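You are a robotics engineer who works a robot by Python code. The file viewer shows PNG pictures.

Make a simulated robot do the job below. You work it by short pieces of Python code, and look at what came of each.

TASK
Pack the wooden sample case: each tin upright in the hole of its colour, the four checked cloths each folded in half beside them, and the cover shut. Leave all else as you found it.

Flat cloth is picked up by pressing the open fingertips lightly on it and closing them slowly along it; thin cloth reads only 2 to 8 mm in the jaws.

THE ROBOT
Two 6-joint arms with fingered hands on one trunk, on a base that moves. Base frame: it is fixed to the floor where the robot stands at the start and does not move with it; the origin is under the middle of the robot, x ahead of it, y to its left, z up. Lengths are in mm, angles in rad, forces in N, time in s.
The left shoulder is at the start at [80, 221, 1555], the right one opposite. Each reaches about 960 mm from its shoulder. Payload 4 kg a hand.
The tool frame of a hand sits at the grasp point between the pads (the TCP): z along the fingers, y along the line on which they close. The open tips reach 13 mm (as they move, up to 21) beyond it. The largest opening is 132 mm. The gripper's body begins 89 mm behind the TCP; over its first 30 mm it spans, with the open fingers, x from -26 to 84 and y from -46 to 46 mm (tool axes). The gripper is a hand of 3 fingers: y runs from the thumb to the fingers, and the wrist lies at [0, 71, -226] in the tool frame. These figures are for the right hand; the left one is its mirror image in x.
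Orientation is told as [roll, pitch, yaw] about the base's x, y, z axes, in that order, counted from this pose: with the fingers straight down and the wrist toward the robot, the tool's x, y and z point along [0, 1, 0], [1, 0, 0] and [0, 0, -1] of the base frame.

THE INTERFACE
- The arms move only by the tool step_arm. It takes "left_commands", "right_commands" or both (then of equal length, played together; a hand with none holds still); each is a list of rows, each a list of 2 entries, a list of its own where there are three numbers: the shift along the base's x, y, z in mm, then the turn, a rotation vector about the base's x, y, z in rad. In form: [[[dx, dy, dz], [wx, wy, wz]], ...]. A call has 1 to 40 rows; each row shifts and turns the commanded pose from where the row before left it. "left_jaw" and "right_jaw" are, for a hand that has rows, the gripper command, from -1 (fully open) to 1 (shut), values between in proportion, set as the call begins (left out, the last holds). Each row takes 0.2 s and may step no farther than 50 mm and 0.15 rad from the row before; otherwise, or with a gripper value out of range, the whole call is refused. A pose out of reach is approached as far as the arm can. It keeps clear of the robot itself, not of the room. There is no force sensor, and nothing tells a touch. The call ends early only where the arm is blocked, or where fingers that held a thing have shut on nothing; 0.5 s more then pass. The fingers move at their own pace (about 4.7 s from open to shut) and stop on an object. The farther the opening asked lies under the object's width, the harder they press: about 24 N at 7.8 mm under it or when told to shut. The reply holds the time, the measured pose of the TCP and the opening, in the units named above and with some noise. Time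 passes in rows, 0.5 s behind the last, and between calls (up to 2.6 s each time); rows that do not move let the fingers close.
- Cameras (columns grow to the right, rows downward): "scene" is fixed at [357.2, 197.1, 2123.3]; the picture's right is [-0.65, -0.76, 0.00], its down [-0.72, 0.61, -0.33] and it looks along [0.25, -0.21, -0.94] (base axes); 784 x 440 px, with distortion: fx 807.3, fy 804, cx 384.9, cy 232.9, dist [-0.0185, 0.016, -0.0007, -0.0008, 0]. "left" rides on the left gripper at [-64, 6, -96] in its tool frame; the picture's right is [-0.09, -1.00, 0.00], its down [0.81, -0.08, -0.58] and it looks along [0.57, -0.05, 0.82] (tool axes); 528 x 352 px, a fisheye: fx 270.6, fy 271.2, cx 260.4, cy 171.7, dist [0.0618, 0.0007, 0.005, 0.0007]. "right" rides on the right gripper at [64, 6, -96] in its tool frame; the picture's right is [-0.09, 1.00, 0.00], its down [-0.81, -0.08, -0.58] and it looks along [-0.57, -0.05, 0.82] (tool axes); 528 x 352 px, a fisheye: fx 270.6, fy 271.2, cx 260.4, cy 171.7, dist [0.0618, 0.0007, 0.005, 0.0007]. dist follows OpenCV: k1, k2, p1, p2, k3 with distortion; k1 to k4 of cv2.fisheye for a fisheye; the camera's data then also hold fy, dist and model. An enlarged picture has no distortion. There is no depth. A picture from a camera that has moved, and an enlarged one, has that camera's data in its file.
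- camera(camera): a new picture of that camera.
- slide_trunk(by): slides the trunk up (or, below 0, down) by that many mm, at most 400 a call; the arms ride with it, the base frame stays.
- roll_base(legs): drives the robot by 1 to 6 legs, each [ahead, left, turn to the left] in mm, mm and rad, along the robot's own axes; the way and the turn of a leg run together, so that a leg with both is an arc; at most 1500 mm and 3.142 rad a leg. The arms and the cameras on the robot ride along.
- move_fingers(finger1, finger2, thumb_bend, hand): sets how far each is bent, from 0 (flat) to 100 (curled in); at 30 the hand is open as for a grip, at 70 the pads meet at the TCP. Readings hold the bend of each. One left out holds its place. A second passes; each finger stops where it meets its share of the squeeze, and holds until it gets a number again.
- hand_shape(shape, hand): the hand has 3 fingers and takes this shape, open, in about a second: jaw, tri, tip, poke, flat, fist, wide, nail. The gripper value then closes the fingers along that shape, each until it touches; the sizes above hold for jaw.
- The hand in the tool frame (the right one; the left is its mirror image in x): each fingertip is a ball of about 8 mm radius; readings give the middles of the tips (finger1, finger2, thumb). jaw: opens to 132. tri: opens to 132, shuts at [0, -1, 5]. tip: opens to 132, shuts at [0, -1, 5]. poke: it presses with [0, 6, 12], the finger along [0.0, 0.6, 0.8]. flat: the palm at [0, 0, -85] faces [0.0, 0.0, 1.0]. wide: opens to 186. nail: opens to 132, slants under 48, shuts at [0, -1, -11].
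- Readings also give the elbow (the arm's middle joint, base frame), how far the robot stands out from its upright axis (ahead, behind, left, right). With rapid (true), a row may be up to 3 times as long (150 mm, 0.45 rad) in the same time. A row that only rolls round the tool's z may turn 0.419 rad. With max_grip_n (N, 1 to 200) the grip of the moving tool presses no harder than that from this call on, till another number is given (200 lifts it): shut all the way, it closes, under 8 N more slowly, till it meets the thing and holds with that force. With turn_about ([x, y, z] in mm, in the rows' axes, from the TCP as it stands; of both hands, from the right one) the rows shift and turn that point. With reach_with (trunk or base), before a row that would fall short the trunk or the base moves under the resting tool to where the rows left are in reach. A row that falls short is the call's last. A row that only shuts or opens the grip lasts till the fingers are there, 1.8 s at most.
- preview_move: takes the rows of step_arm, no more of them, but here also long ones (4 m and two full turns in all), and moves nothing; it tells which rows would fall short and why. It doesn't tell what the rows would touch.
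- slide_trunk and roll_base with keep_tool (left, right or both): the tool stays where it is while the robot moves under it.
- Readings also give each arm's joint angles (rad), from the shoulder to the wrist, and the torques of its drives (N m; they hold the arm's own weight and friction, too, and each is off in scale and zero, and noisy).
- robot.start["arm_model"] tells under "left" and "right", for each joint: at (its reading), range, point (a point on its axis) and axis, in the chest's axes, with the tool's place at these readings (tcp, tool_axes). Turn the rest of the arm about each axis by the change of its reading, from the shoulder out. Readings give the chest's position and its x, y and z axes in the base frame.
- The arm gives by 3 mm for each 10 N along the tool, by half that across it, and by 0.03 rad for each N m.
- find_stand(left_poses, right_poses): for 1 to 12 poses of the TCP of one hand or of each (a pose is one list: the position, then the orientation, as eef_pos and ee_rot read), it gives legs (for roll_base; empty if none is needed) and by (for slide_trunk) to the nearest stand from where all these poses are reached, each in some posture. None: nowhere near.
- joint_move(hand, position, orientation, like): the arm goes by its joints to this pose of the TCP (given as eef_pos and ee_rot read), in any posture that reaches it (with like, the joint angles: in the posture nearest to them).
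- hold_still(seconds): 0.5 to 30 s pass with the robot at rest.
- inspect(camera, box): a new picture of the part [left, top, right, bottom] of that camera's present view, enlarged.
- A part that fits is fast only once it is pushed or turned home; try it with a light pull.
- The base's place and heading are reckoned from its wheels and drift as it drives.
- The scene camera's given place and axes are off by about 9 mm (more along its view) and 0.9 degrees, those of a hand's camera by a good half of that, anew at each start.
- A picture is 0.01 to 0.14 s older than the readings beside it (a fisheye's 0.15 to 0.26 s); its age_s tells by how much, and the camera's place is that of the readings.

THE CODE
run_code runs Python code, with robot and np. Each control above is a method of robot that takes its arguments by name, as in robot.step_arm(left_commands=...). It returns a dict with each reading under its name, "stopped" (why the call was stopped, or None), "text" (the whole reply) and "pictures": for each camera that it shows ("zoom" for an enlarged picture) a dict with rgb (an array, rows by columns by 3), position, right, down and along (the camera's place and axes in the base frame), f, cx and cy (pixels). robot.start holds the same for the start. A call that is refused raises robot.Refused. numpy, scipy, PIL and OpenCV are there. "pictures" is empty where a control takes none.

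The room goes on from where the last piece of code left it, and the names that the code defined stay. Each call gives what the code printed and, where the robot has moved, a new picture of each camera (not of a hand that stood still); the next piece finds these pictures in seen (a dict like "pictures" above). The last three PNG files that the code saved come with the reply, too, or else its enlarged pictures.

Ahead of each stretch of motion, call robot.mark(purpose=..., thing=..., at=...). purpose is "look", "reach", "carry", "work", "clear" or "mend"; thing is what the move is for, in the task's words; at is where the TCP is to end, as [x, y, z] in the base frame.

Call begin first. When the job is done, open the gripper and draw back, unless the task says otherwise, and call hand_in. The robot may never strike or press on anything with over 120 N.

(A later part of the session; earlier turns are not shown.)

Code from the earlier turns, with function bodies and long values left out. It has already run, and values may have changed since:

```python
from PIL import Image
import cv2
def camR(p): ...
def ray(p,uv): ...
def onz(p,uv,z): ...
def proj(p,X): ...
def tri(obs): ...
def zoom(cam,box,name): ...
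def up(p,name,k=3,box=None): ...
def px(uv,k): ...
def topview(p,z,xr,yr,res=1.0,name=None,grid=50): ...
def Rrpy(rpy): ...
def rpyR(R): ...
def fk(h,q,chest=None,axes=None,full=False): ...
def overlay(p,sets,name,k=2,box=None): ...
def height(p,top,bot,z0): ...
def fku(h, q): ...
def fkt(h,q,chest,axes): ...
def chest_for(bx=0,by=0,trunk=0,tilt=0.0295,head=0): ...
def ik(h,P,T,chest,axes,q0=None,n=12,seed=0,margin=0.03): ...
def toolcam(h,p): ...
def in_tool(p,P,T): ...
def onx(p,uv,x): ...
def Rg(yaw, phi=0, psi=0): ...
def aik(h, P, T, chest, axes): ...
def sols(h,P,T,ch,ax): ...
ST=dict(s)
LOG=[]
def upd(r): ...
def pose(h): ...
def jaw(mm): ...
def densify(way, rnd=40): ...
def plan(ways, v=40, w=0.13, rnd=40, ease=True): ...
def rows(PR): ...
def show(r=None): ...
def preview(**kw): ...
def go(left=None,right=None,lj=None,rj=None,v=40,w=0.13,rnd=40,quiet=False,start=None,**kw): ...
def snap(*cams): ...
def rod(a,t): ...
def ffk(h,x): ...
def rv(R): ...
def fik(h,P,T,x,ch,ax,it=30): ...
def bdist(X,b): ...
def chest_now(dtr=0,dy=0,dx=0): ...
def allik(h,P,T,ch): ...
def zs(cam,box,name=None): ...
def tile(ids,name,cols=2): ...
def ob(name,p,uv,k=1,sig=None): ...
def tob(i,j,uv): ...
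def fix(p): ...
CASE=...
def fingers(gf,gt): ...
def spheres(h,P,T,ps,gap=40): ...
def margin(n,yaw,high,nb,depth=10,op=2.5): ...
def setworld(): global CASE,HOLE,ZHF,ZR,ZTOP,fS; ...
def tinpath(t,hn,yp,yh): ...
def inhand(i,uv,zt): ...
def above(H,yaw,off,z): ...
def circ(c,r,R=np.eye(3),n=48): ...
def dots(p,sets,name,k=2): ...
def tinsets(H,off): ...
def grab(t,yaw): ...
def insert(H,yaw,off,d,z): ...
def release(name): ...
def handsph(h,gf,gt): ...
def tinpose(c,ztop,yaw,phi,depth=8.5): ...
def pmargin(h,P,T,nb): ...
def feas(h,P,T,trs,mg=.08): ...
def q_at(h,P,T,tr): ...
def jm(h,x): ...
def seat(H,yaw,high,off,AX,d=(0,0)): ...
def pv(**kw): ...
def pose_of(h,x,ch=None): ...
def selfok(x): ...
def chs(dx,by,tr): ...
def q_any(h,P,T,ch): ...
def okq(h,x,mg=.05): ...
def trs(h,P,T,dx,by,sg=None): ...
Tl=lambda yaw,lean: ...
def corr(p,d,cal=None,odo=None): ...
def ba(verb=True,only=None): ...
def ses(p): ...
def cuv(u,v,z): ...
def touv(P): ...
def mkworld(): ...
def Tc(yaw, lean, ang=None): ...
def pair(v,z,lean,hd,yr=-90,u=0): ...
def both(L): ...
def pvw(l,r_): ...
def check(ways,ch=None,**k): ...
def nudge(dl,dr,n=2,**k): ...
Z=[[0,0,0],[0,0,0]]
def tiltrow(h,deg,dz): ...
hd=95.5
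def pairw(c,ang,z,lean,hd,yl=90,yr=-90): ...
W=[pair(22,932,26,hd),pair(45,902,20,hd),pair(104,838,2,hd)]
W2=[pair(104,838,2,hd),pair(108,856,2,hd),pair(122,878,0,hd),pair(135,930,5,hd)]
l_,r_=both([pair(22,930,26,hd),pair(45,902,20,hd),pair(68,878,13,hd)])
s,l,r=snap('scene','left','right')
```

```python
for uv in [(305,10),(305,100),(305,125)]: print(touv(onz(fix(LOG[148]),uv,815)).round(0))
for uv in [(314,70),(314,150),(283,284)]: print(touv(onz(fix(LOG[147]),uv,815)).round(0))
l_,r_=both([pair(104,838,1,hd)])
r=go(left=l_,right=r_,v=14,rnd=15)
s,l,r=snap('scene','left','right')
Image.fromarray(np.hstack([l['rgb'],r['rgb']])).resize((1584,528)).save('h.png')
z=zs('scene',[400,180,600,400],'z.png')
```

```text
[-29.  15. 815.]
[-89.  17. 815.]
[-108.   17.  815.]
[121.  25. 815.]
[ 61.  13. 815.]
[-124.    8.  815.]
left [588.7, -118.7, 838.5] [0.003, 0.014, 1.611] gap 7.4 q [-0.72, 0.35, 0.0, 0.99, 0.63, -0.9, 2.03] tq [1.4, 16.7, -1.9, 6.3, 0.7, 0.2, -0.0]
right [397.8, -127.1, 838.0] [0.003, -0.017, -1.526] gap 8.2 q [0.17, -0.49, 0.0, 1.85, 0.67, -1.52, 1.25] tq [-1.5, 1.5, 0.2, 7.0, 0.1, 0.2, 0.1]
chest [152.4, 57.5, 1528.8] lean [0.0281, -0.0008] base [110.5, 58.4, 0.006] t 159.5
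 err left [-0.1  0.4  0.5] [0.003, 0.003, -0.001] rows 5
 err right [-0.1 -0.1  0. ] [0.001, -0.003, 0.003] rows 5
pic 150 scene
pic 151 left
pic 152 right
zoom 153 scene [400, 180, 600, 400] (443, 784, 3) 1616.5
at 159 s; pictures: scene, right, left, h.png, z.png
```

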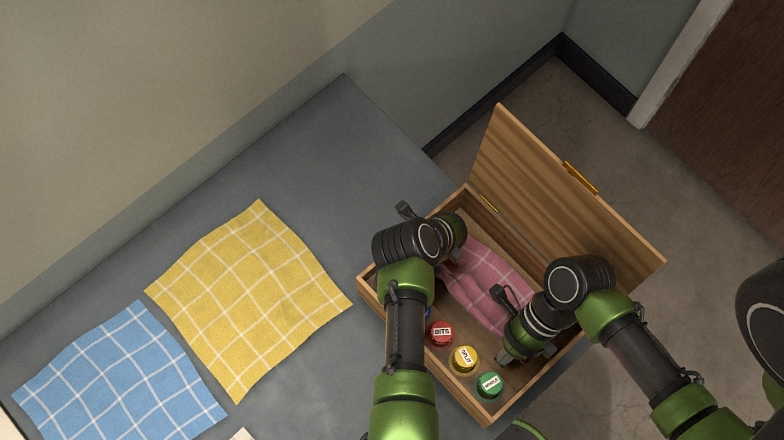

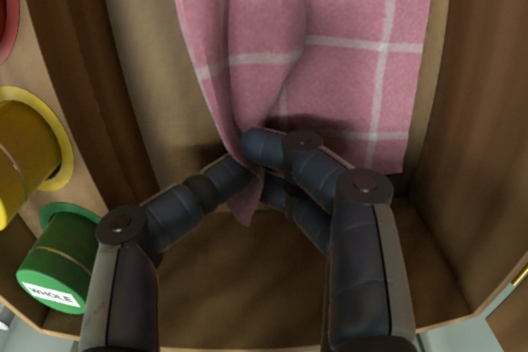

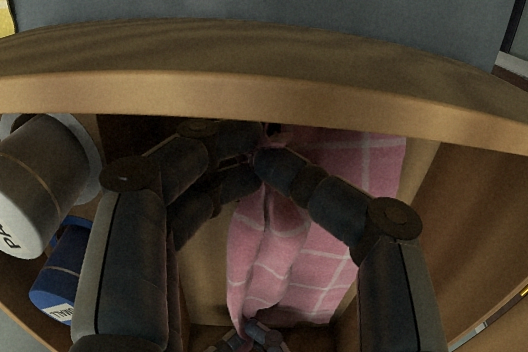

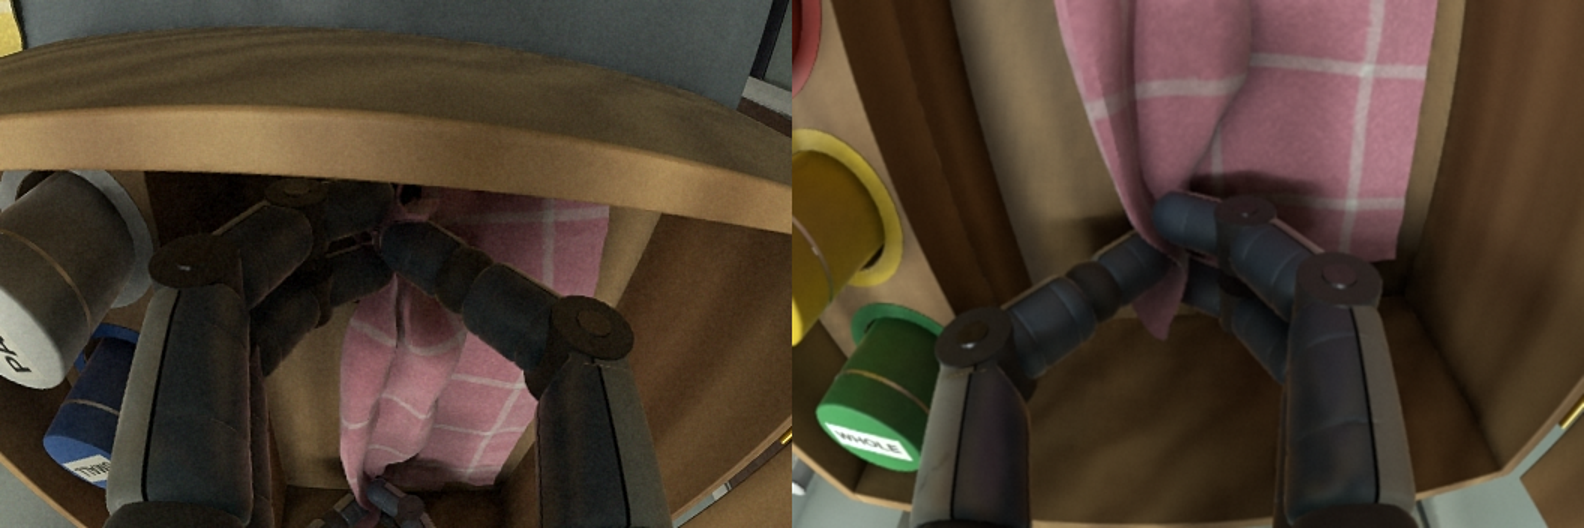

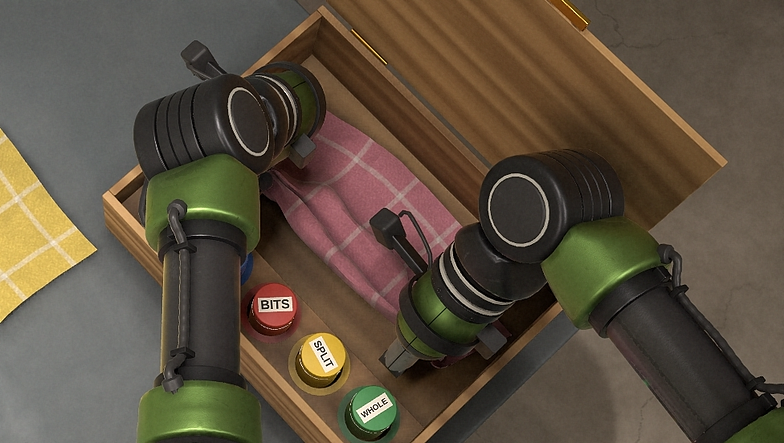

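```python
for lean,v in [(-10,114),(-15,119),(-20,124),(-25,128)]:
    print('lean',lean,v)
    l_,r_=both([pair(v,834,lean,hd)])
    check({'left':[pose('left')]+l_,'right':[pose('right')]+r_},gap=8)
    l_,r_=both([pair(v,834,lean,hd),pair(v+2,856,lean,hd),pair(v+2,880,lean+5,hd),pair(135,930,0,hd)])
    check({'left':l_,'right':r_},gap=24)
z=zs('right',[140,0,460,240],'z1.png'); z=zs('left',[190,100,450,352],'z2.png')
```

```text
lean -10 114
left n 3 ikerr 0.0 margin(j,row) (0.81, 6, 3) step 0.11 end [-0.77, 0.43, 0.88, 0.42, -0.94, 2.19] {'wallF': (21, 16, 3), 'table': (16, 48, 3), 'rack': (8, 32, 3), 'tins': (10, 38, 0)}
right n 3 ikerr 0.0 margin(j,row) (0.35, 5, 3) step 0.08 end [0.33, -0.45, 1.76, 0.81, -1.66, 1.11] {'wallN': (26, 43, 0), 'lid': (-22, 11, 3), 'table': (16, 18, 3), 'rack': (6, 55, 3), 'tins': (6, 58, 1)}
arm-arm 68 at row 3
left n 4 ikerr 0.1 margin(j,row) (0.78, 6, 1) step 0.20 end [-0.69, 0.24, 1.43, 0.53, -1.19, 2.21] {'wallF': (21, 16, 0), 'table': (14, 48, 0), 'rack': (4, 32, 0), 'tins': (8, 38, 0)}
right n 4 ikerr 0.0 margin(j,row) (0.32, 5, 1) step 0.16 end [0.02, -0.56, 2.16, 0.7, -1.61, 1.52] {'wallN': (26, 41, 0), 'lid': (-22, 11, 0), 'table': (14, 18, 0), 'rack': (2, 55, 0), 'tins': (4, 58, 0)}
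arm-arm 68 at row 1
lean -15 119
left n 4 ikerr 0.0 margin(j,row) (0.75, 6, 4) step 0.11 end [-0.79, 0.48, 0.82, 0.33, -0.97, 2.25] {'wallF': (20, 16, 4), 'table': (15, 48, 4), 'rack': (6, 32, 4), 'tins': (10, 38, 3)}
right n 4 ikerr 0.0 margin(j,row) (0.28, 5, 4) step 0.08 end [0.39, -0.42, 1.72, 0.86, -1.73, 1.07] {'wallN': (26, 43, 0), 'lid': (-36, 11, 4), 'table': (15, 18, 4), 'rack': (5, 55, 4), 'tins': (6, 58, 2)}
arm-arm 68 at row 4
left n 4 ikerr 0.1 margin(j,row) (0.72, 6, 1) step 0.23 end [-0.69, 0.24, 1.43, 0.53, -1.19, 2.21] {'wallF': (20, 16, 0), 'table': (13, 48, 0), 'rack': (2, 31, 0), 'tins': (8, 38, 0)}
right n 4 ikerr 0.1 margin(j,row) (0.25, 5, 1) step 0.18 end [0.02, -0.56, 2.16, 0.7, -1.61, 1.52] {'wallN': (26, 39, 0), 'lid': (-36, 11, 0), 'table': (13, 18, 0), 'rack': (1, 54, 0), 'tins': (4, 58, 0)}
arm-arm 68 at row 4
lean -20 124
left n 4 ikerr 0.0 margin(j,row) (0.69, 3, 4) step 0.13 end [-0.81, 0.53, 0.73, 0.25, -0.98, 2.31] {'wallF': (18, 16, 4), 'table': (14, 48, 4), 'rack': (5, 30, 4), 'tins': (10, 38, 3)}
right n 4 ikerr 0.0 margin(j,row) (0.21, 5, 4) step 0.10 end [0.45, -0.4, 1.66, 0.91, -1.79, 1.03] {'wallN': (26, 43, 0), 'lid': (-49, 11, 4), 'table': (14, 18, 4), 'rack': (4, 54, 4), 'tins': (6, 58, 2)}
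arm-arm 68 at row 4
left n 5 ikerr 0.0 margin(j,row) (0.67, 6, 1) step 0.24 end [-0.69, 0.24, 1.43, 0.53, -1.19, 2.21] {'wallF': (18, 16, 0), 'table': (11, 48, 0), 'rack': (0, 28, 0), 'tins': (7, 28, 2)}
right n 5 ikerr 0.1 margin(j,row) (0.19, 5, 1) step 0.16 end [0.02, -0.56, 2.16, 0.7, -1.61, 1.52] {'wallN': (26, 47, 0), 'lid': (-49, 11, 0), 'table': (11, 18, 0), 'rack': (0, 54, 0), 'tins': (4, 58, 0)}
arm-arm 68 at row 2
lean -25 128
left n 5 ikerr 0.1 margin(j,row) (0.56, 3, 5) step 0.13 end [-0.83, 0.6, 0.59, 0.18, -0.98, 2.36] {'wallF': (16, 16, 5), 'table': (13, 48, 5), 'rack': (4, 30, 5), 'tins': (10, 38, 2)}
right n 5 ikerr 0.0 margin(j,row) (0.15, 5, 5) step 0.09 end [0.5, -0.37, 1.6, 0.96, -1.86, 0.99] {'wallN': (26, 43, 0), 'lid': (-54, 11, 4), 'table': (13, 18, 5), 'rack': (3, 54, 5), 'tins': (6, 58, 1)}
arm-arm 68 at row 5
left n 5 ikerr 0.1 margin(j,row) (0.63, 6, 1) step 0.31 end [-0.69, 0.24, 1.43, 0.53, -1.19, 2.21] {'wallF': (16, 16, 0), 'table': (10, 48, 0), 'rack': (-2, 28, 0), 'tins': (7, 28, 1)}
right n 5 ikerr 0.1 margin(j,row) (0.12, 5, 1) step 0.20 end [0.02, -0.56, 2.16, 0.7, -1.61, 1.52] {'wallN': (26, 45, 0), 'lid': (-53, 11, 1), 'table': (10, 18, 0), 'rack': (-2, 53, 0), 'tins': (6, 55, 1)}
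arm-arm 68 at row 1
zoom 154 right [140, 0, 460, 240] (528, 528, 3) 345.2
zoom 155 left [190, 100, 450, 352] (528, 528, 3) 423.8
at 159 s; pictures: z1.png, z2.png
```

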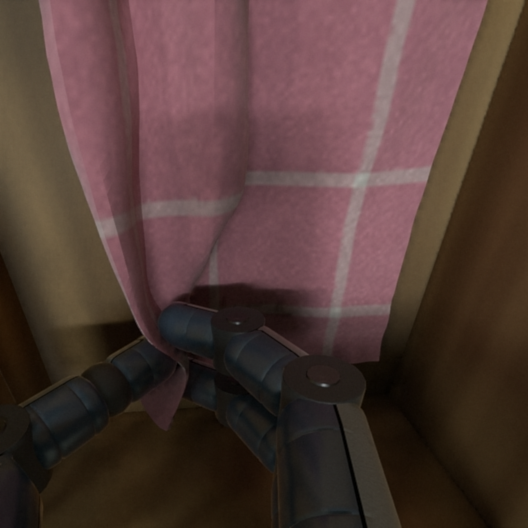

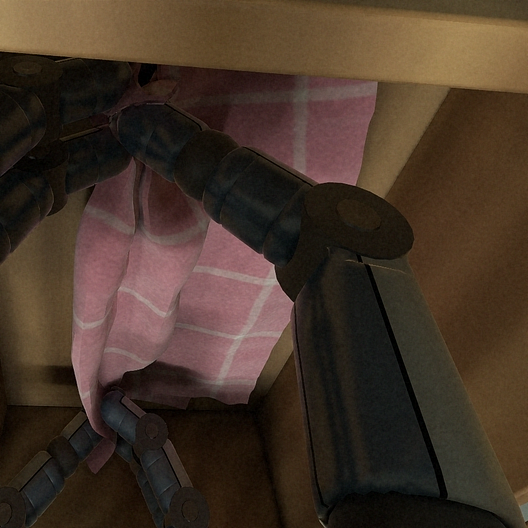

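```python
for v,z,lean in [(108,850,0),(112,858,0),(118,864,0),(122,868,0),(126,872,0),(122,866,-3),(130,876,0),(136,882,0)]:
    print('---',v,z,lean)
    l_,r_=both([pair(v,z,lean,hd),pair(v,z+1,lean,hd)])
    for g in (8,26): check({'left':l_,'right':r_},gap=g)
```

```text
--- 108 850 0
left n 1 ikerr 0.0 margin(j,row) (0.92, 6, 1) step 0.00 end [-0.73, 0.33, 1.06, 0.59, -0.94, 2.08] {'wallF': (26, 39, 0), 'table': (34, 18, 0), 'rack': (13, 32, 0), 'tins': (7, 38, 0)}
right n 1 ikerr 0.0 margin(j,row) (0.46, 5, 1) step 0.00 end [0.17, -0.5, 1.89, 0.68, -1.55, 1.28] {'wallN': (26, 39, 0), 'lid': (13, 11, 1), 'table': (34, 18, 0), 'rack': (11, 55, 0), 'tins': (3, 58, 0)}
arm-arm 68 at row 0
left n 1 ikerr 0.0 margin(j,row) (0.92, 6, 1) step 0.00 end [-0.73, 0.33, 1.06, 0.59, -0.94, 2.08] {'wallF': (26, 39, 0), 'table': (34, 18, 0), 'rack': (7, 31, 0), 'tins': (5, 39, 1)}
right n 1 ikerr 0.0 margin(j,row) (0.46, 5, 1) step 0.00 end [0.17, -0.5, 1.89, 0.68, -1.55, 1.28] {'wallN': (26, 39, 0), 'lid': (13, 11, 1), 'table': (34, 18, 0), 'rack': (7, 54, 0), 'tins': (1, 58, 1)}
arm-arm 68 at row 0
--- 112 858 0
left n 1 ikerr 0.0 margin(j,row) (0.91, 6, 1) step 0.00 end [-0.72, 0.32, 1.11, 0.58, -0.97, 2.1] {'wallF': (26, 39, 0), 'rack': (13, 28, 0), 'tins': (5, 38, 0)}
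right n 1 ikerr 0.0 margin(j,row) (0.46, 5, 1) step 0.00 end [0.15, -0.51, 1.92, 0.69, -1.55, 1.31] {'wallN': (26, 39, 0), 'lid': (17, 11, 0), 'rack': (13, 54, 0), 'tins': (2, 58, 0)}
arm-arm 68 at row 0
left n 1 ikerr 0.0 margin(j,row) (0.91, 6, 1) step 0.00 end [-0.72, 0.32, 1.11, 0.58, -0.97, 2.1] {'wallF': (26, 39, 0), 'rack': (7, 29, 0), 'tins': (3, 38, 0)}
right n 1 ikerr 0.0 margin(j,row) (0.46, 5, 1) step 0.00 end [0.15, -0.51, 1.92, 0.69, -1.55, 1.31] {'wallN': (26, 39, 0), 'lid': (17, 11, 0), 'rack': (7, 53, 0), 'tins': (0, 58, 0)}
arm-arm 68 at row 0
--- 118 864 0
left n 1 ikerr 0.0 margin(j,row) (0.9, 6, 1) step 0.00 end [-0.71, 0.3, 1.15, 0.57, -1.0, 2.11] {'wallF': (27, 37, 1), 'rack': (11, 28, 0), 'tins': (3, 36, 0)}
right n 1 ikerr 0.0 margin(j,row) (0.47, 5, 1) step 0.00 end [0.12, -0.52, 1.95, 0.69, -1.54, 1.34] {'wallN': (27, 37, 1), 'lid': (24, 11, 1), 'rack': (11, 53, 0), 'tins': (0, 57, 0)}
arm-arm 68 at row 0
left n 1 ikerr 0.0 margin(j,row) (0.9, 6, 1) step 0.00 end [-0.71, 0.3, 1.15, 0.57, -1.0, 2.11] {'wallF': (27, 37, 1), 'rack': (7, 26, 0), 'tins': (0, 36, 0)}
right n 1 ikerr 0.0 margin(j,row) (0.47, 5, 1) step 0.00 end [0.12, -0.52, 1.95, 0.69, -1.54, 1.34] {'wallN': (27, 37, 1), 'lid': (24, 11, 1), 'rack': (7, 52, 0), 'tins': (-2, 56, 0)}
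arm-arm 68 at row 0
--- 122 868 0
left n 1 ikerr 0.1 margin(j,row) (0.89, 6, 1) step 0.00 end [-0.7, 0.29, 1.18, 0.57, -1.01, 2.11] {'wallF': (27, 35, 0), 'rack': (12, 26, 0), 'tins': (2, 34, 1)}
right n 1 ikerr 0.0 margin(j,row) (0.47, 5, 1) step 0.00 end [0.1, -0.52, 1.96, 0.69, -1.53, 1.36] {'wallN': (27, 35, 0), 'lid': (28, 11, 0), 'rack': (12, 52, 0), 'tins': (-1, 56, 0)}
arm-arm 68 at row 0
left n 1 ikerr 0.1 margin(j,row) (0.89, 6, 1) step 0.00 end [-0.7, 0.29, 1.18, 0.57, -1.01, 2.11] {'wallF': (27, 35, 0), 'rack': (7, 24, 0), 'tins': (-2, 34, 0)}
right n 1 ikerr 0.0 margin(j,row) (0.47, 5, 1) step 0.00 end [0.1, -0.52, 1.96, 0.69, -1.53, 1.36] {'wallN': (27, 35, 0), 'lid': (28, 11, 0), 'rack': (7, 51, 0), 'tins': (-4, 56, 0)}
arm-arm 68 at row 0
--- 126 872 0
left n 1 ikerr 0.1 margin(j,row) (0.89, 6, 1) step 0.00 end [-0.7, 0.27, 1.21, 0.57, -1.03, 2.11] {'wallF': (27, 35, 0), 'rack': (12, 24, 0), 'tins': (0, 34, 0)}
right n 1 ikerr 0.0 margin(j,row) (0.48, 5, 1) step 0.00 end [0.07, -0.53, 1.97, 0.69, -1.53, 1.39] {'wallN': (27, 35, 0), 'lid': (33, 11, 1), 'rack': (12, 51, 0), 'tins': (-1, 56, 0)}
arm-arm 68 at row 0
left n 1 ikerr 0.1 margin(j,row) (0.89, 6, 1) step 0.00 end [-0.7, 0.27, 1.21, 0.57, -1.03, 2.11] {'wallF': (27, 33, 0), 'rack': (7, 22, 0), 'tins': (-4, 32, 0)}
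right n 1 ikerr 0.0 margin(j,row) (0.48, 5, 1) step 0.00 end [0.07, -0.53, 1.97, 0.69, -1.53, 1.39] {'wallN': (27, 33, 0), 'wallL': (38, 58, 0), 'lid': (33, 11, 1), 'rack': (7, 50, 0), 'tins': (-6, 55, 0)}
arm-arm 68 at row 0
--- 122 866 -3
left n 1 ikerr 0.1 margin(j,row) (0.85, 6, 1) step 0.00 end [-0.72, 0.31, 1.15, 0.51, -1.03, 2.15] {'wallF': (27, 35, 0), 'rack': (12, 26, 0), 'tins': (3, 34, 0)}
right n 1 ikerr 0.0 margin(j,row) (0.43, 5, 1) step 0.00 end [0.16, -0.51, 1.94, 0.74, -1.58, 1.31] {'wallN': (27, 37, 1), 'lid': (16, 11, 0), 'rack': (12, 52, 0), 'tins': (1, 56, 0)}
arm-arm 68 at row 0
left n 1 ikerr 0.1 margin(j,row) (0.85, 6, 1) step 0.00 end [-0.72, 0.31, 1.15, 0.51, -1.03, 2.15] {'wallF': (27, 35, 0), 'rack': (7, 24, 0), 'tins': (0, 34, 0)}
right n 1 ikerr 0.0 margin(j,row) (0.43, 5, 1) step 0.00 end [0.16, -0.51, 1.94, 0.74, -1.58, 1.31] {'wallN': (27, 37, 1), 'lid': (16, 11, 0), 'rack': (7, 51, 0), 'tins': (-2, 56, 0)}
arm-arm 68 at row 0
--- 130 876 0
left n 1 ikerr 0.0 margin(j,row) (0.88, 6, 1) step 0.00 end [-0.69, 0.26, 1.24, 0.57, -1.05, 2.12] {'wallF': (27, 33, 0), 'rack': (12, 22, 0), 'tins': (-2, 32, 0)}
right n 1 ikerr 0.0 margin(j,row) (0.49, 5, 1) step 0.00 end [0.05, -0.53, 1.99, 0.7, -1.52, 1.41] {'wallN': (27, 33, 0), 'wallL': (38, 58, 0), 'lid': (37, 11, 0), 'rack': (12, 50, 0), 'tins': (-3, 55, 0)}
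arm-arm 68 at row 0
left n 1 ikerr 0.0 margin(j,row) (0.88, 6, 1) step 0.00 end [-0.69, 0.26, 1.24, 0.57, -1.05, 2.12] {'wallF': (28, 33, 1), 'rack': (7, 18, 0), 'tins': (-6, 30, 1)}
right n 1 ikerr 0.0 margin(j,row) (0.49, 5, 1) step 0.00 end [0.05, -0.53, 1.99, 0.7, -1.52, 1.41] {'wallN': (28, 33, 1), 'wallL': (36, 58, 0), 'lid': (37, 11, 0), 'rack': (7, 48, 0), 'tins': (-7, 54, 0)}
arm-arm 68 at row 0
--- 136 882 0
left n 1 ikerr 0.1 margin(j,row) (0.88, 6, 1) step 0.00 end [-0.68, 0.25, 1.28, 0.56, -1.07, 2.12] {'wallF': (28, 31, 1), 'rack': (13, 18, 0), 'tins': (-4, 30, 0)}
right n 1 ikerr 0.0 margin(j,row) (0.5, 5, 1) step 0.00 end [0.02, -0.53, 2.01, 0.7, -1.51, 1.45] {'wallN': (28, 31, 1), 'wallL': (36, 58, 0), 'rack': (13, 48, 0), 'tins': (-4, 54, 0)}
arm-arm 68 at row 0
left n 1 ikerr 0.1 margin(j,row) (0.88, 6, 1) step 0.00 end [-0.68, 0.25, 1.28, 0.56, -1.07, 2.12] {'wallF': (28, 31, 1), 'wallL': (37, 34, 1), 'rack': (8, 18, 0), 'tins': (-10, 28, 0)}
right n 1 ikerr 0.0 margin(j,row) (0.5, 5, 1) step 0.00 end [0.02, -0.53, 2.01, 0.7, -1.51, 1.45] {'wallN': (28, 31, 1), 'wallL': (34, 57, 0), 'rack': (8, 48, 0), 'tins': (-10, 53, 0)}
arm-arm 68 at row 0
at 159 s; pictures: none, as the robot has not moved
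```

```python
l_,r_=both([pair(105,850,0,hd),pair(111,864,-1,hd)])
check({'left':[pose('left')]+l_,'right':[pose('right')]+r_},gap=8)
l2,r2=both([pair(111,864,-1,hd),pair(113,870,-1,hd),pair(120,882,-1,hd),pair(128,900,0,hd),pair(135,935,4,hd)])
check({'left':l2,'right':r2},gap=24)
r=go(left=l_,right=r_,v=10,rnd=8)
s,l,r=snap('scene','left','right')
Image.fromarray(np.hstack([l['rgb'],r['rgb']])).resize((1584,528)).save('h.png')
z=zs('scene',[400,180,600,400],'z.png')
```

```text
left n 1 ikerr 0.0 margin(j,row) (0.88, 6, 1) step 0.13 end [-0.73, 0.32, 1.12, 0.55, -0.99, 2.12] {'wallF': (25, 16, 0), 'table': (22, 19, 0), 'rack': (9, 35, 0), 'tins': (10, 38, 0)}
right n 1 ikerr 0.0 margin(j,row) (0.43, 5, 1) step 0.08 end [0.18, -0.51, 1.93, 0.7, -1.58, 1.29] {'wallN': (26, 43, 0), 'lid': (11, 11, 0), 'table': (22, 48, 0), 'rack': (7, 56, 0), 'tins': (7, 58, 0)}
arm-arm 68 at row 1
left n 3 ikerr 0.0 margin(j,row) (0.83, 5, 3) step 0.18 end [-0.66, 0.21, 1.47, 0.6, -1.17, 2.17] {'wallF': (27, 37, 0), 'rack': (13, 28, 0), 'tins': (7, 30, 1)}
right n 3 ikerr 0.0 margin(j,row) (0.38, 3, 3) step 0.16 end [-0.07, -0.56, 2.19, 0.63, -1.58, 1.61] {'wallN': (27, 37, 0), 'lid': (13, 11, 0), 'rack': (13, 53, 0), 'tins': (5, 57, 0)}
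arm-arm 68 at row 3
left [588.8, -112.5, 864.2] [0.0, -0.017, 1.614] gap 7.4 q [-0.73, 0.32, 0.0, 1.12, 0.55, -0.99, 2.13] tq [0.8, 15.6, -1.2, 5.5, 0.7, 0.3, -0.1]
right [397.8, -120.1, 864.7] [-0.002, 0.017, -1.527] gap 8.2 q [0.18, -0.51, 0.0, 1.94, 0.7, -1.58, 1.3] tq [-3.3, 1.2, 0.5, 6.5, 0.3, 0.2, 0.1]
chest [152.3, 57.5, 1528.8] lean [0.028, -0.0007] base [110.5, 58.4, 0.006] t 161.2
 err left [ 0.3 -0.4  0.2] [-0.0, -0.0, 0.002] rows 4
 err right [ 0.2 -0.1  0.7] [-0.001, 0.002, 0.002] rows 4
pic 156 scene
pic 157 left
pic 158 right
zoom 159 scene [400, 180, 600, 400] (443, 784, 3) 1616.5
at 161 s; pictures: scene, right, left, h.png, z.png
```

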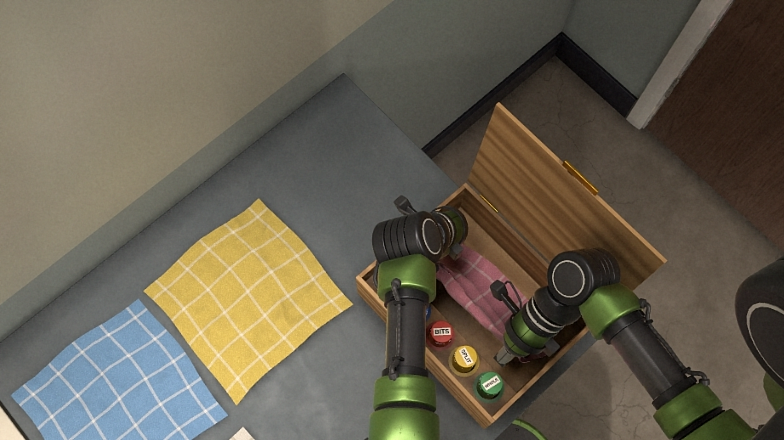

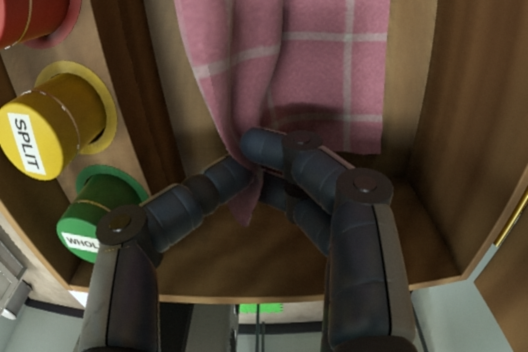

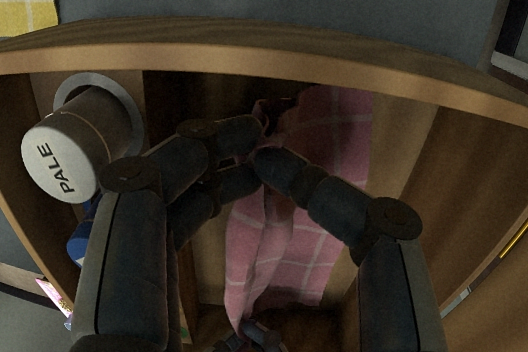

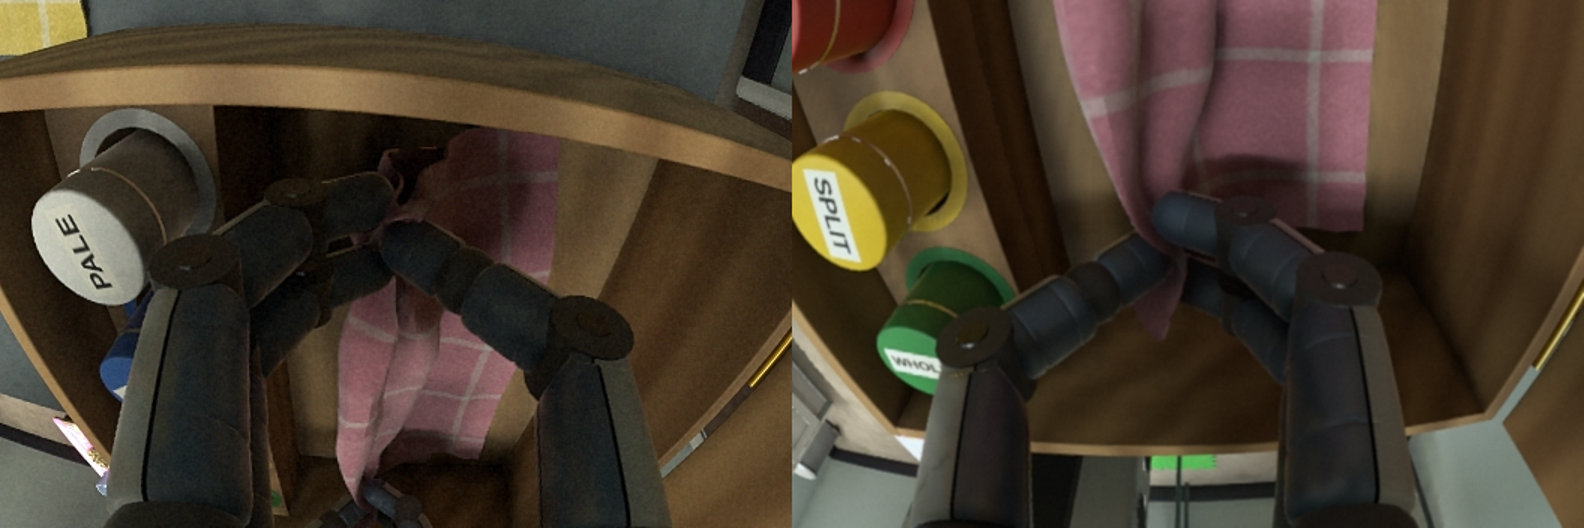

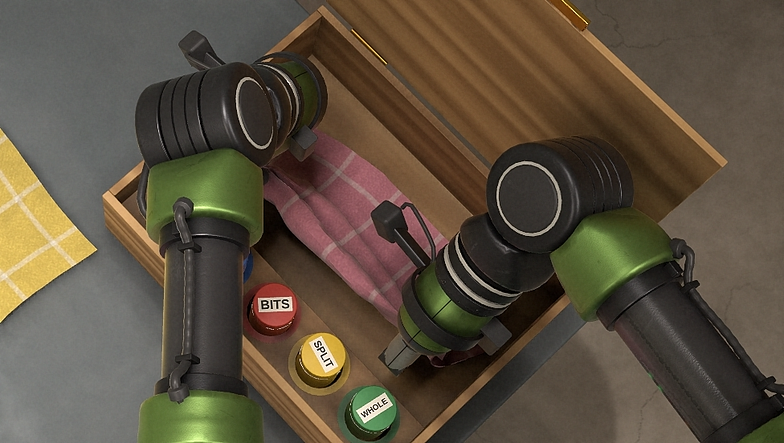

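```python
robot.mark(purpose='clear',thing='pink checked cloth',at=[float(x) for x in cuv(hd,128,905)])
r=upd(robot.step_arm(left_commands=[Z],right_commands=[Z],left_jaw=jaw(26),right_jaw=jaw(26)))
print(ST['left_gap'] if 'left_gap' in ST else [k for k in ST])
l2,r2=both([pair(113,871,-1,hd),pair(119,883,-1,hd),pair(126,905,0,hd)])
r=go(left=l2,right=r2,v=12,rnd=8)
s,l,r=snap('scene','left','right')
Image.fromarray(np.hstack([l['rgb'],r['rgb']])).resize((1584,528)).save('h.png')
z=zs('scene',[400,180,600,400],'z.png')
```

```text
['stopped', 'text', 't', 'left_eef_pos', 'left_ee_rot', 'left_finger_gap', 'left_shape', 'left_bend', 'left_fingertips', 'left_joint angles', 'left_joint torques', 'left_elbow', 'right_eef_pos', 'right_ee_rot', 'right_finger_gap', 'right_shape', 'right_bend', 'right_fingertips', 'right_joint angles', 'right_joint torques', 'right_elbow', 'trunk travel left (down, up)', 'robot x, y, heading', 'stands out', 'chest position', 'chest axes', 'pictures', 'arm_model', "right joints allow a turn about the tool's z of", "left joints allow a turn about the tool's z of", 'right hand out of reach, approached as far as the arm can']
left [588.0, -97.9, 905.2] [-0.007, 0.005, 1.609] gap 27.2 q [-0.7, 0.26, 0.0, 1.33, 0.54, -1.11, 2.17] tq [1.2, 14.5, -1.8, 6.2, 0.8, 0.2, -0.2]
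right [396.1, -105.1, 904.5] [-0.002, 0.005, -1.536] gap 27.4 q [0.08, -0.55, 0.0, 2.08, 0.7, -1.6, 1.44] tq [-3.0, 0.3, 0.7, 7.4, 0.4, 0.4, 0.2]
chest [152.1, 57.8, 1528.8] lean [0.0279, -0.0006] base [110.5, 58.4, 0.006] t 163.8
 err left [ 0.1 -0.8  0.2] [-0.005, -0.007, -0.003] rows 5
 err right [-0.9 -0.1 -0.5] [0.005, 0.002, -0.007] rows 5
pic 160 scene
pic 161 left
pic 162 right
zoom 163 scene [400, 180, 600, 400] (443, 784, 3) 1616.5
at 164 s; pictures: scene, right, left, h.png, z.png
```

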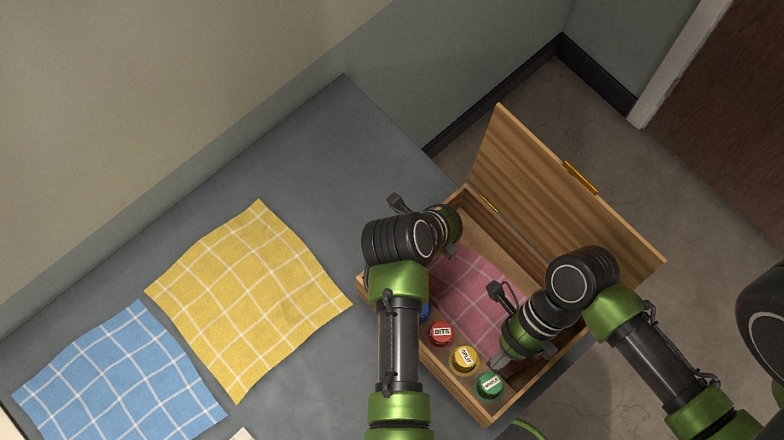

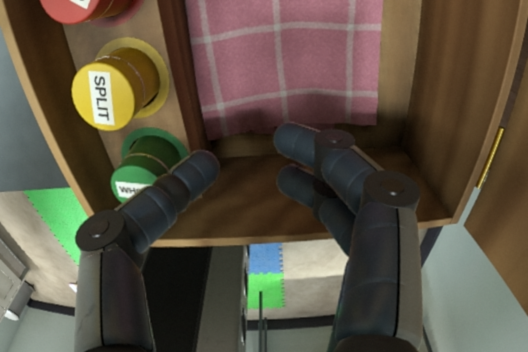

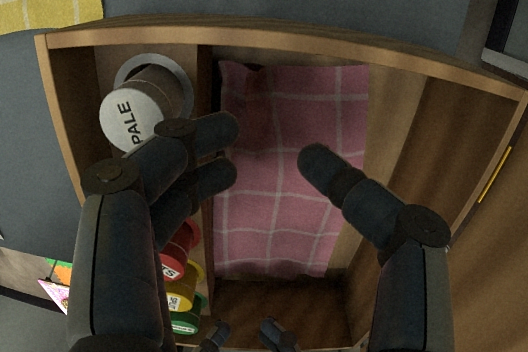

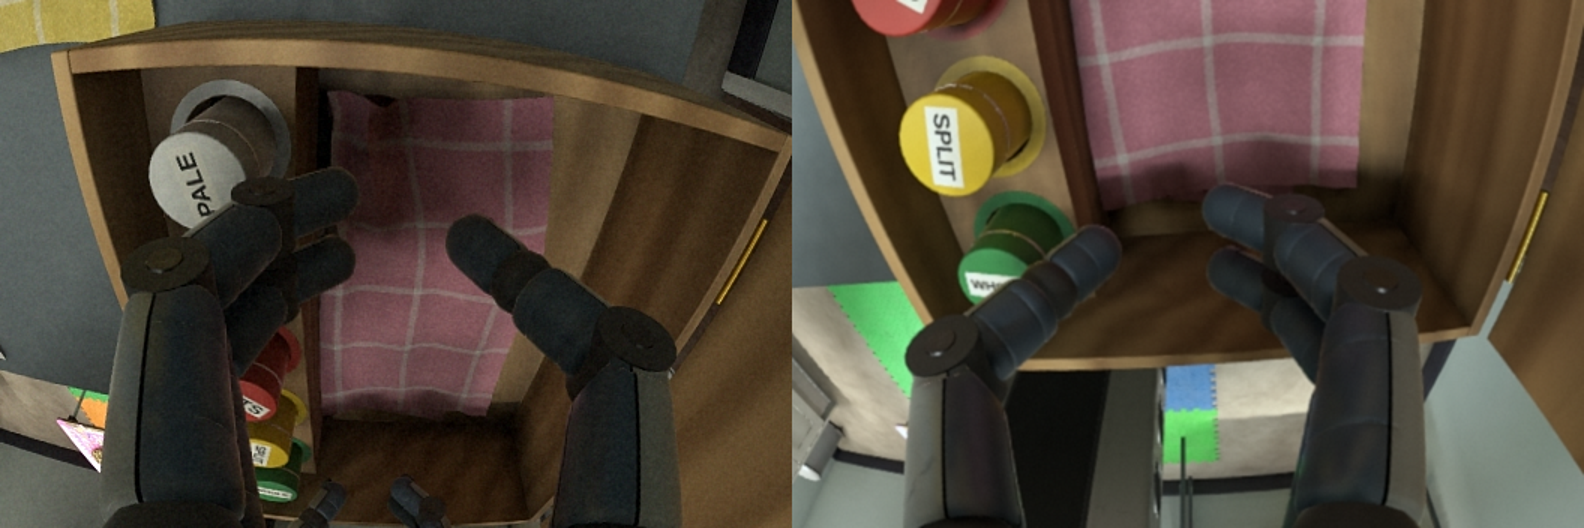

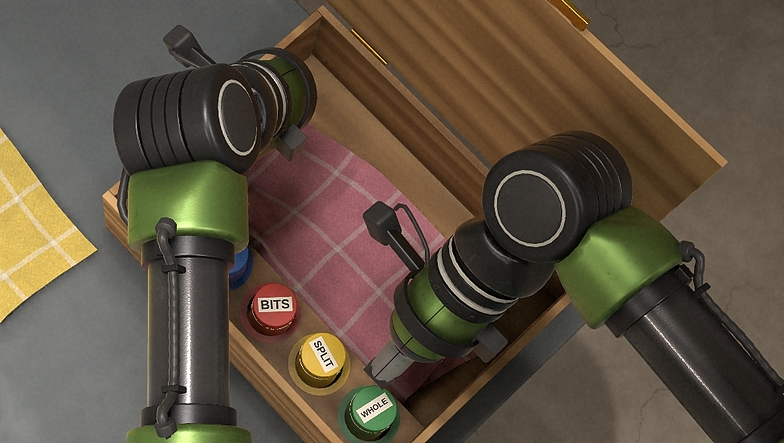

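```python
def caseview(p,z,res=0.5,ur=(-150,150),vr=(-10,200),name=None):
    us=np.arange(ur[1],ur[0],-res); vs=np.arange(vr[1],vr[0],-res)
    U,V=np.meshgrid(us,vs,indexing='ij'); a=CASE['ang']; Rm=np.array([[np.cos(a),-np.sin(a)],[np.sin(a),np.cos(a)]])
    XY=np.c_[U.ravel(),V.ravel()-CASE['hy']]@Rm.T+np.array(CASE['c'])
    uv=proj(fix(p),np.c_[XY,np.full(len(XY),z)]).reshape(len(us),len(vs),2).astype(np.float32)
    im=cv2.remap(p['rgb'],uv[...,0],uv[...,1],cv2.INTER_CUBIC)
    im=np.clip(255*(im/255.)**0.65,0,255).astype(np.uint8).copy()
    for v in range(0,vr[1],25):
        c=int((vr[1]-v)/res); cv2.line(im,(c,0),(c,14),(0,255,255),1); cv2.line(im,(c,len(us)-14),(c,len(us)),(0,255,255),1); cv2.putText(im,str(v),(c-8,26),0,0.35,(255,255,255),1)
    for u in range(-125,150,25):
        r=int((ur[1]-u)/res); cv2.line(im,(0,r),(10,r),(0,255,255),1); cv2.putText(im,str(u),(12,r+4),0,0.35,(255,255,255),1)
    if name: Image.fromarray(im).save(name)
    return im
Image.fromarray(np.hstack([caseview(LOG[i],819) for i in (161,162,163)])).save('t.png')
z1=zs('left',[195,40,395,180],'z1.png'); z2=zs('right',[170,60,400,180],'z2.png')
for n,z in (('z1.png',z1),('z2.png',z2)): Image.fromarray(np.clip(255*(z['rgb']/255.)**0.55,0,255).astype(np.uint8)).resize((z['rgb'].shape[1]*2,z['rgb'].shape[0]*2),Image.BICUBIC).save(n)
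```

```text
zoom 164 left [195, 40, 395, 180] (528, 528, 3) 631.3
zoom 165 right [170, 60, 400, 180] (528, 528, 3) 556.9
at 164 s; pictures: t.png, z1.png, z2.png
```

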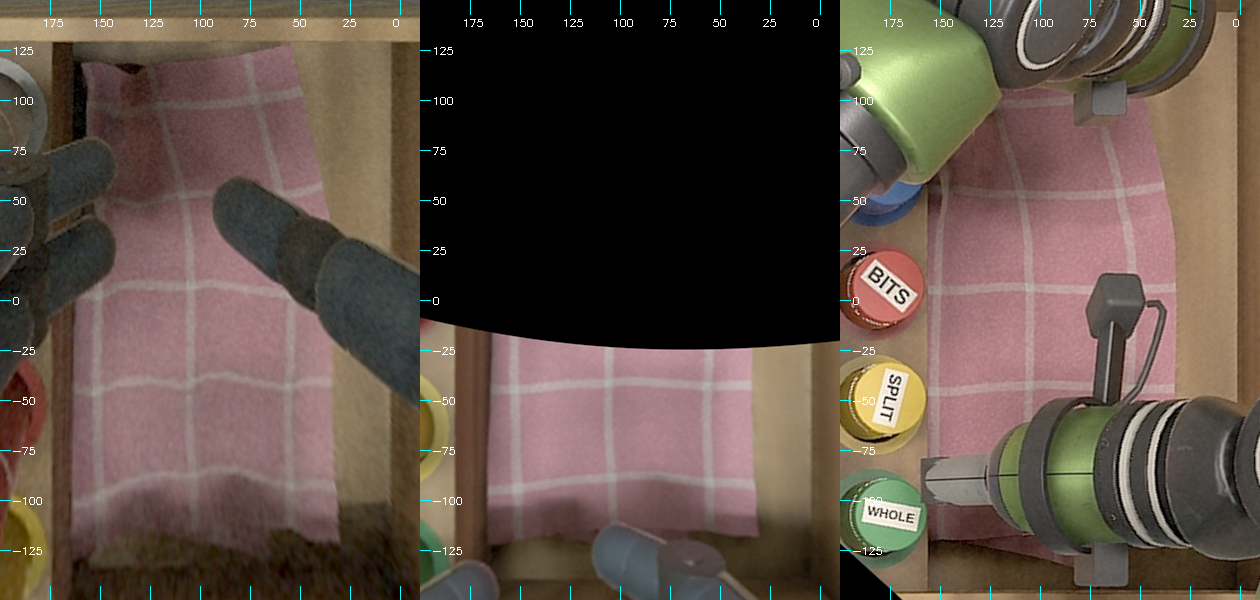

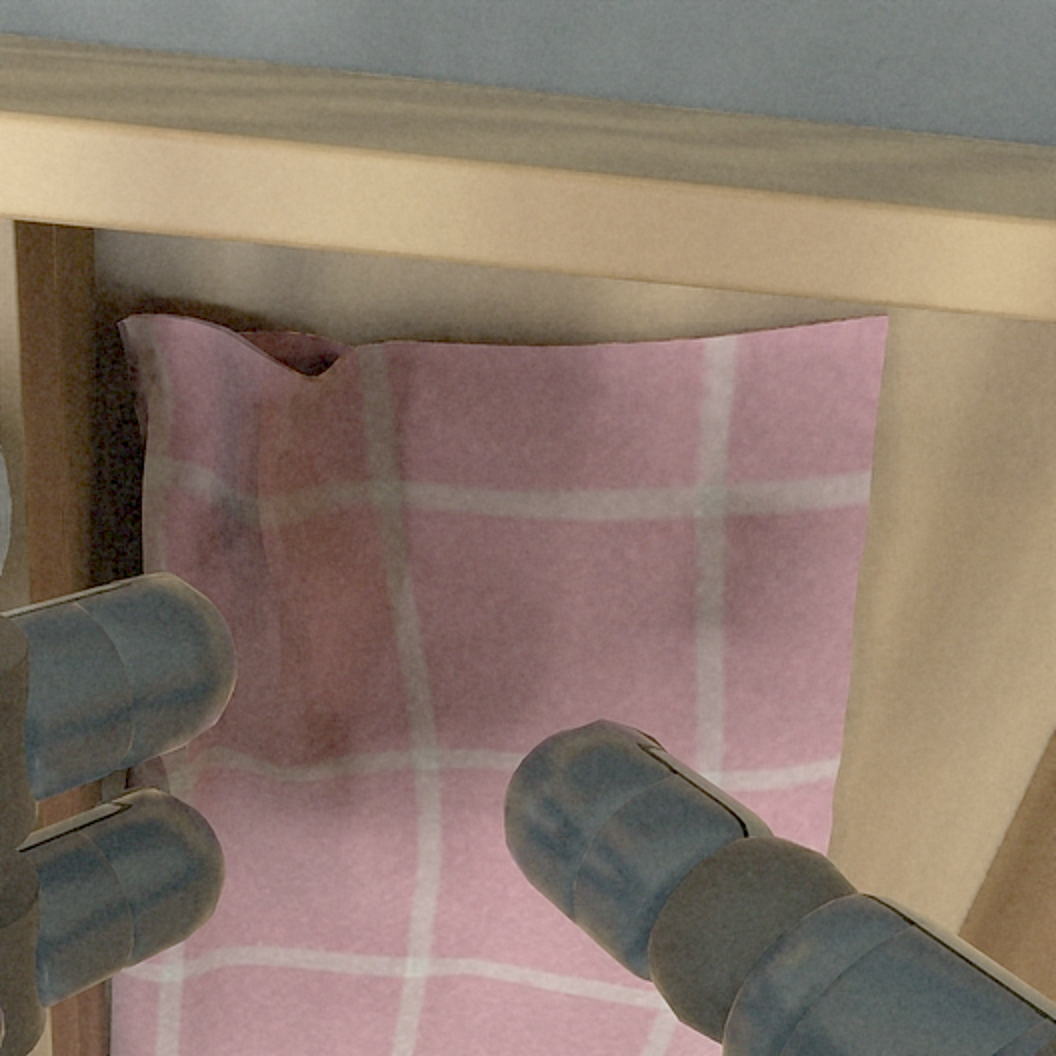

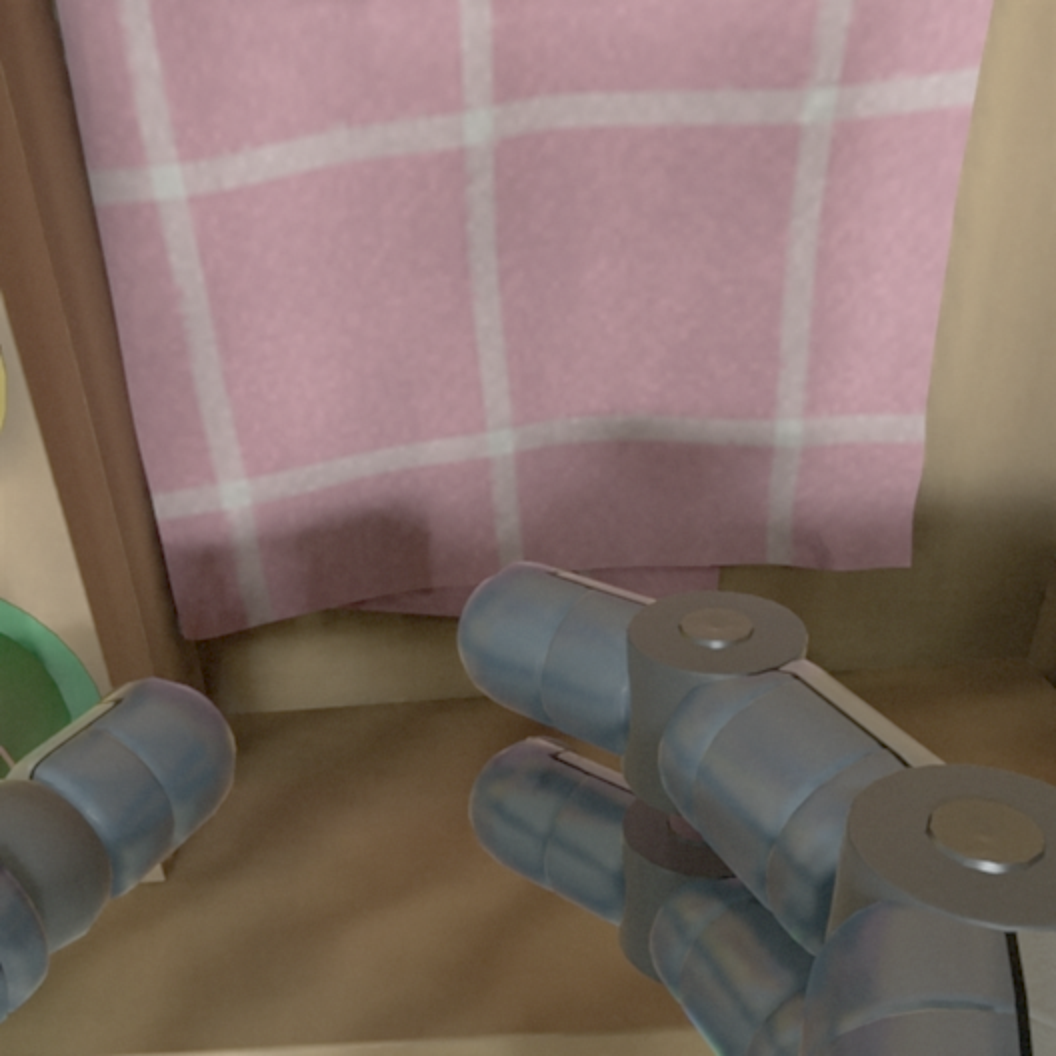

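```python
ft=np.array(ST['right_fingertips']); print(ft, ST['right_finger_gap'])
P,T=pose('right'); 
print([ (T.T@(f-P)).round(1) for f in ft])
def tipat(uvz,T,tip): return (cuv(*uvz)-T@np.array(tip),T)
th=np.array([0,-22.3,4.5])
for v0,l0,v1,l1 in [(98,7,118,3),(100,6,120,2.5),(96,8,116,4)]:
    W=[pair(108,868,0,88)[1],tipat((-80,v0+3,838),Tc(-90,l0-1),th),tipat((-80,v0,821.5),Tc(-90,l0),th),tipat((-84,v1,821.5),Tc(-90,l1),th),tipat((-84,v1,840),Tc(-90,l1),th)]
    print(v0,l0,v1,l1,[touv(p).round(0).tolist() for p,_ in W])
    check({'right':[pose('right')]+W},gap=27)
```

```text
[[ 12.3  20.9   4.5]
 [-11.5  20.4   5.6]
 [ -0.1 -22.7   4.5]] 27.4
[array([-377.4, -134.8,  901.4]), array([-401.2, -135.1,  900.4]), array([-391.3,  -91.6,  901.3])]
98 7 118 3 [[-88.0, 108.0, 868.0], [-80.0, 79.0, 845.0], [-80.0, 76.0, 829.0], [-84.0, 96.0, 827.0], [-84.0, 96.0, 846.0]]
right n 5 ikerr 0.0 margin(j,row) (0.42, 5, 1) step 0.10 end [0.16, -0.47, 1.87, 0.64, -1.53, 1.29] {'wallN': (29, 21, 0), 'wallR': (24, 38, 3), 'lid': (8, 11, 3), 'table': (12, 48, 4), 'rack': (6, 58, 4), 'tins': (9, 53, 1)}
100 6 120 2.5 [[-88.0, 108.0, 868.0], [-80.0, 81.0, 844.0], [-80.0, 78.0, 828.0], [-84.0, 98.0, 827.0], [-84.0, 98.0, 845.0]]
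right n 5 ikerr 0.0 margin(j,row) (0.42, 5, 1) step 0.10 end [0.16, -0.47, 1.87, 0.64, -1.53, 1.29] {'wallN': (29, 21, 0), 'wallR': (25, 38, 3), 'lid': (6, 11, 3), 'table': (13, 48, 4), 'rack': (5, 57, 4), 'tins': (9, 58, 5)}
96 8 116 4 [[-88.0, 108.0, 868.0], [-80.0, 77.0, 845.0], [-80.0, 75.0, 829.0], [-84.0, 94.0, 828.0], [-84.0, 94.0, 846.0]]
right n 5 ikerr 0.0 margin(j,row) (0.42, 5, 1) step 0.09 end [0.15, -0.47, 1.88, 0.62, -1.52, 1.3] {'wallN': (29, 21, 0), 'wallR': (23, 38, 3), 'lid': (11, 11, 4), 'table': (12, 48, 4), 'rack': (6, 58, 4), 'tins': (9, 53, 1)}
at 164 s; pictures: none, as the robot has not moved
```

```python
A=tipat((-80,97,820),Tc(-90,7.5),th); B=tipat((-84,118,820),Tc(-90,3.5),th)
robot.mark(purpose='work',thing='pink checked cloth (even the fold)',at=[float(x) for x in B[0]])
W=[pair(108,872,1,88)[1],tipat((-80,99,838),Tc(-90,7),th),A]
r=go(right=W,v=16,rnd=10)
print(touv(pose('right')[0]+pose('right')[1]@th))
l,r=snap('left','right')
Image.fromarray(np.clip(255*(np.hstack([l['rgb'],r['rgb']])/255.)**0.65,0,255).astype(np.uint8)).resize((1584,528)).save('h.png')
```

```text
left [587.9, -97.8, 905.1] [-0.007, 0.005, 1.609] gap 27.2 q [-0.7, 0.26, 0.0, 1.33, 0.54, -1.11, 2.17] tq [0.5, 15.0, -1.6, 5.6, 0.7, 0.2, -0.1]
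right [415.2, -154.7, 827.5] [-0.002, -0.133, -1.52] gap 27.4 q [0.16, -0.44, 0.0, 1.81, 0.56, -1.49, 1.27] tq [-3.3, 1.5, 0.4, 6.5, 0.2, 0.3, 0.2]
chest [152.4, 57.6, 1528.8] lean [0.0281, -0.0006] base [110.5, 58.4, 0.006] t 166.0
 err right [0.6 0.2 0.1] [-0.002, 0.002, 0.009] rows 8
[-79.6   97.14 820.08]
pic 166 left
pic 167 right
at 166 s; pictures: scene, right, h.png
```

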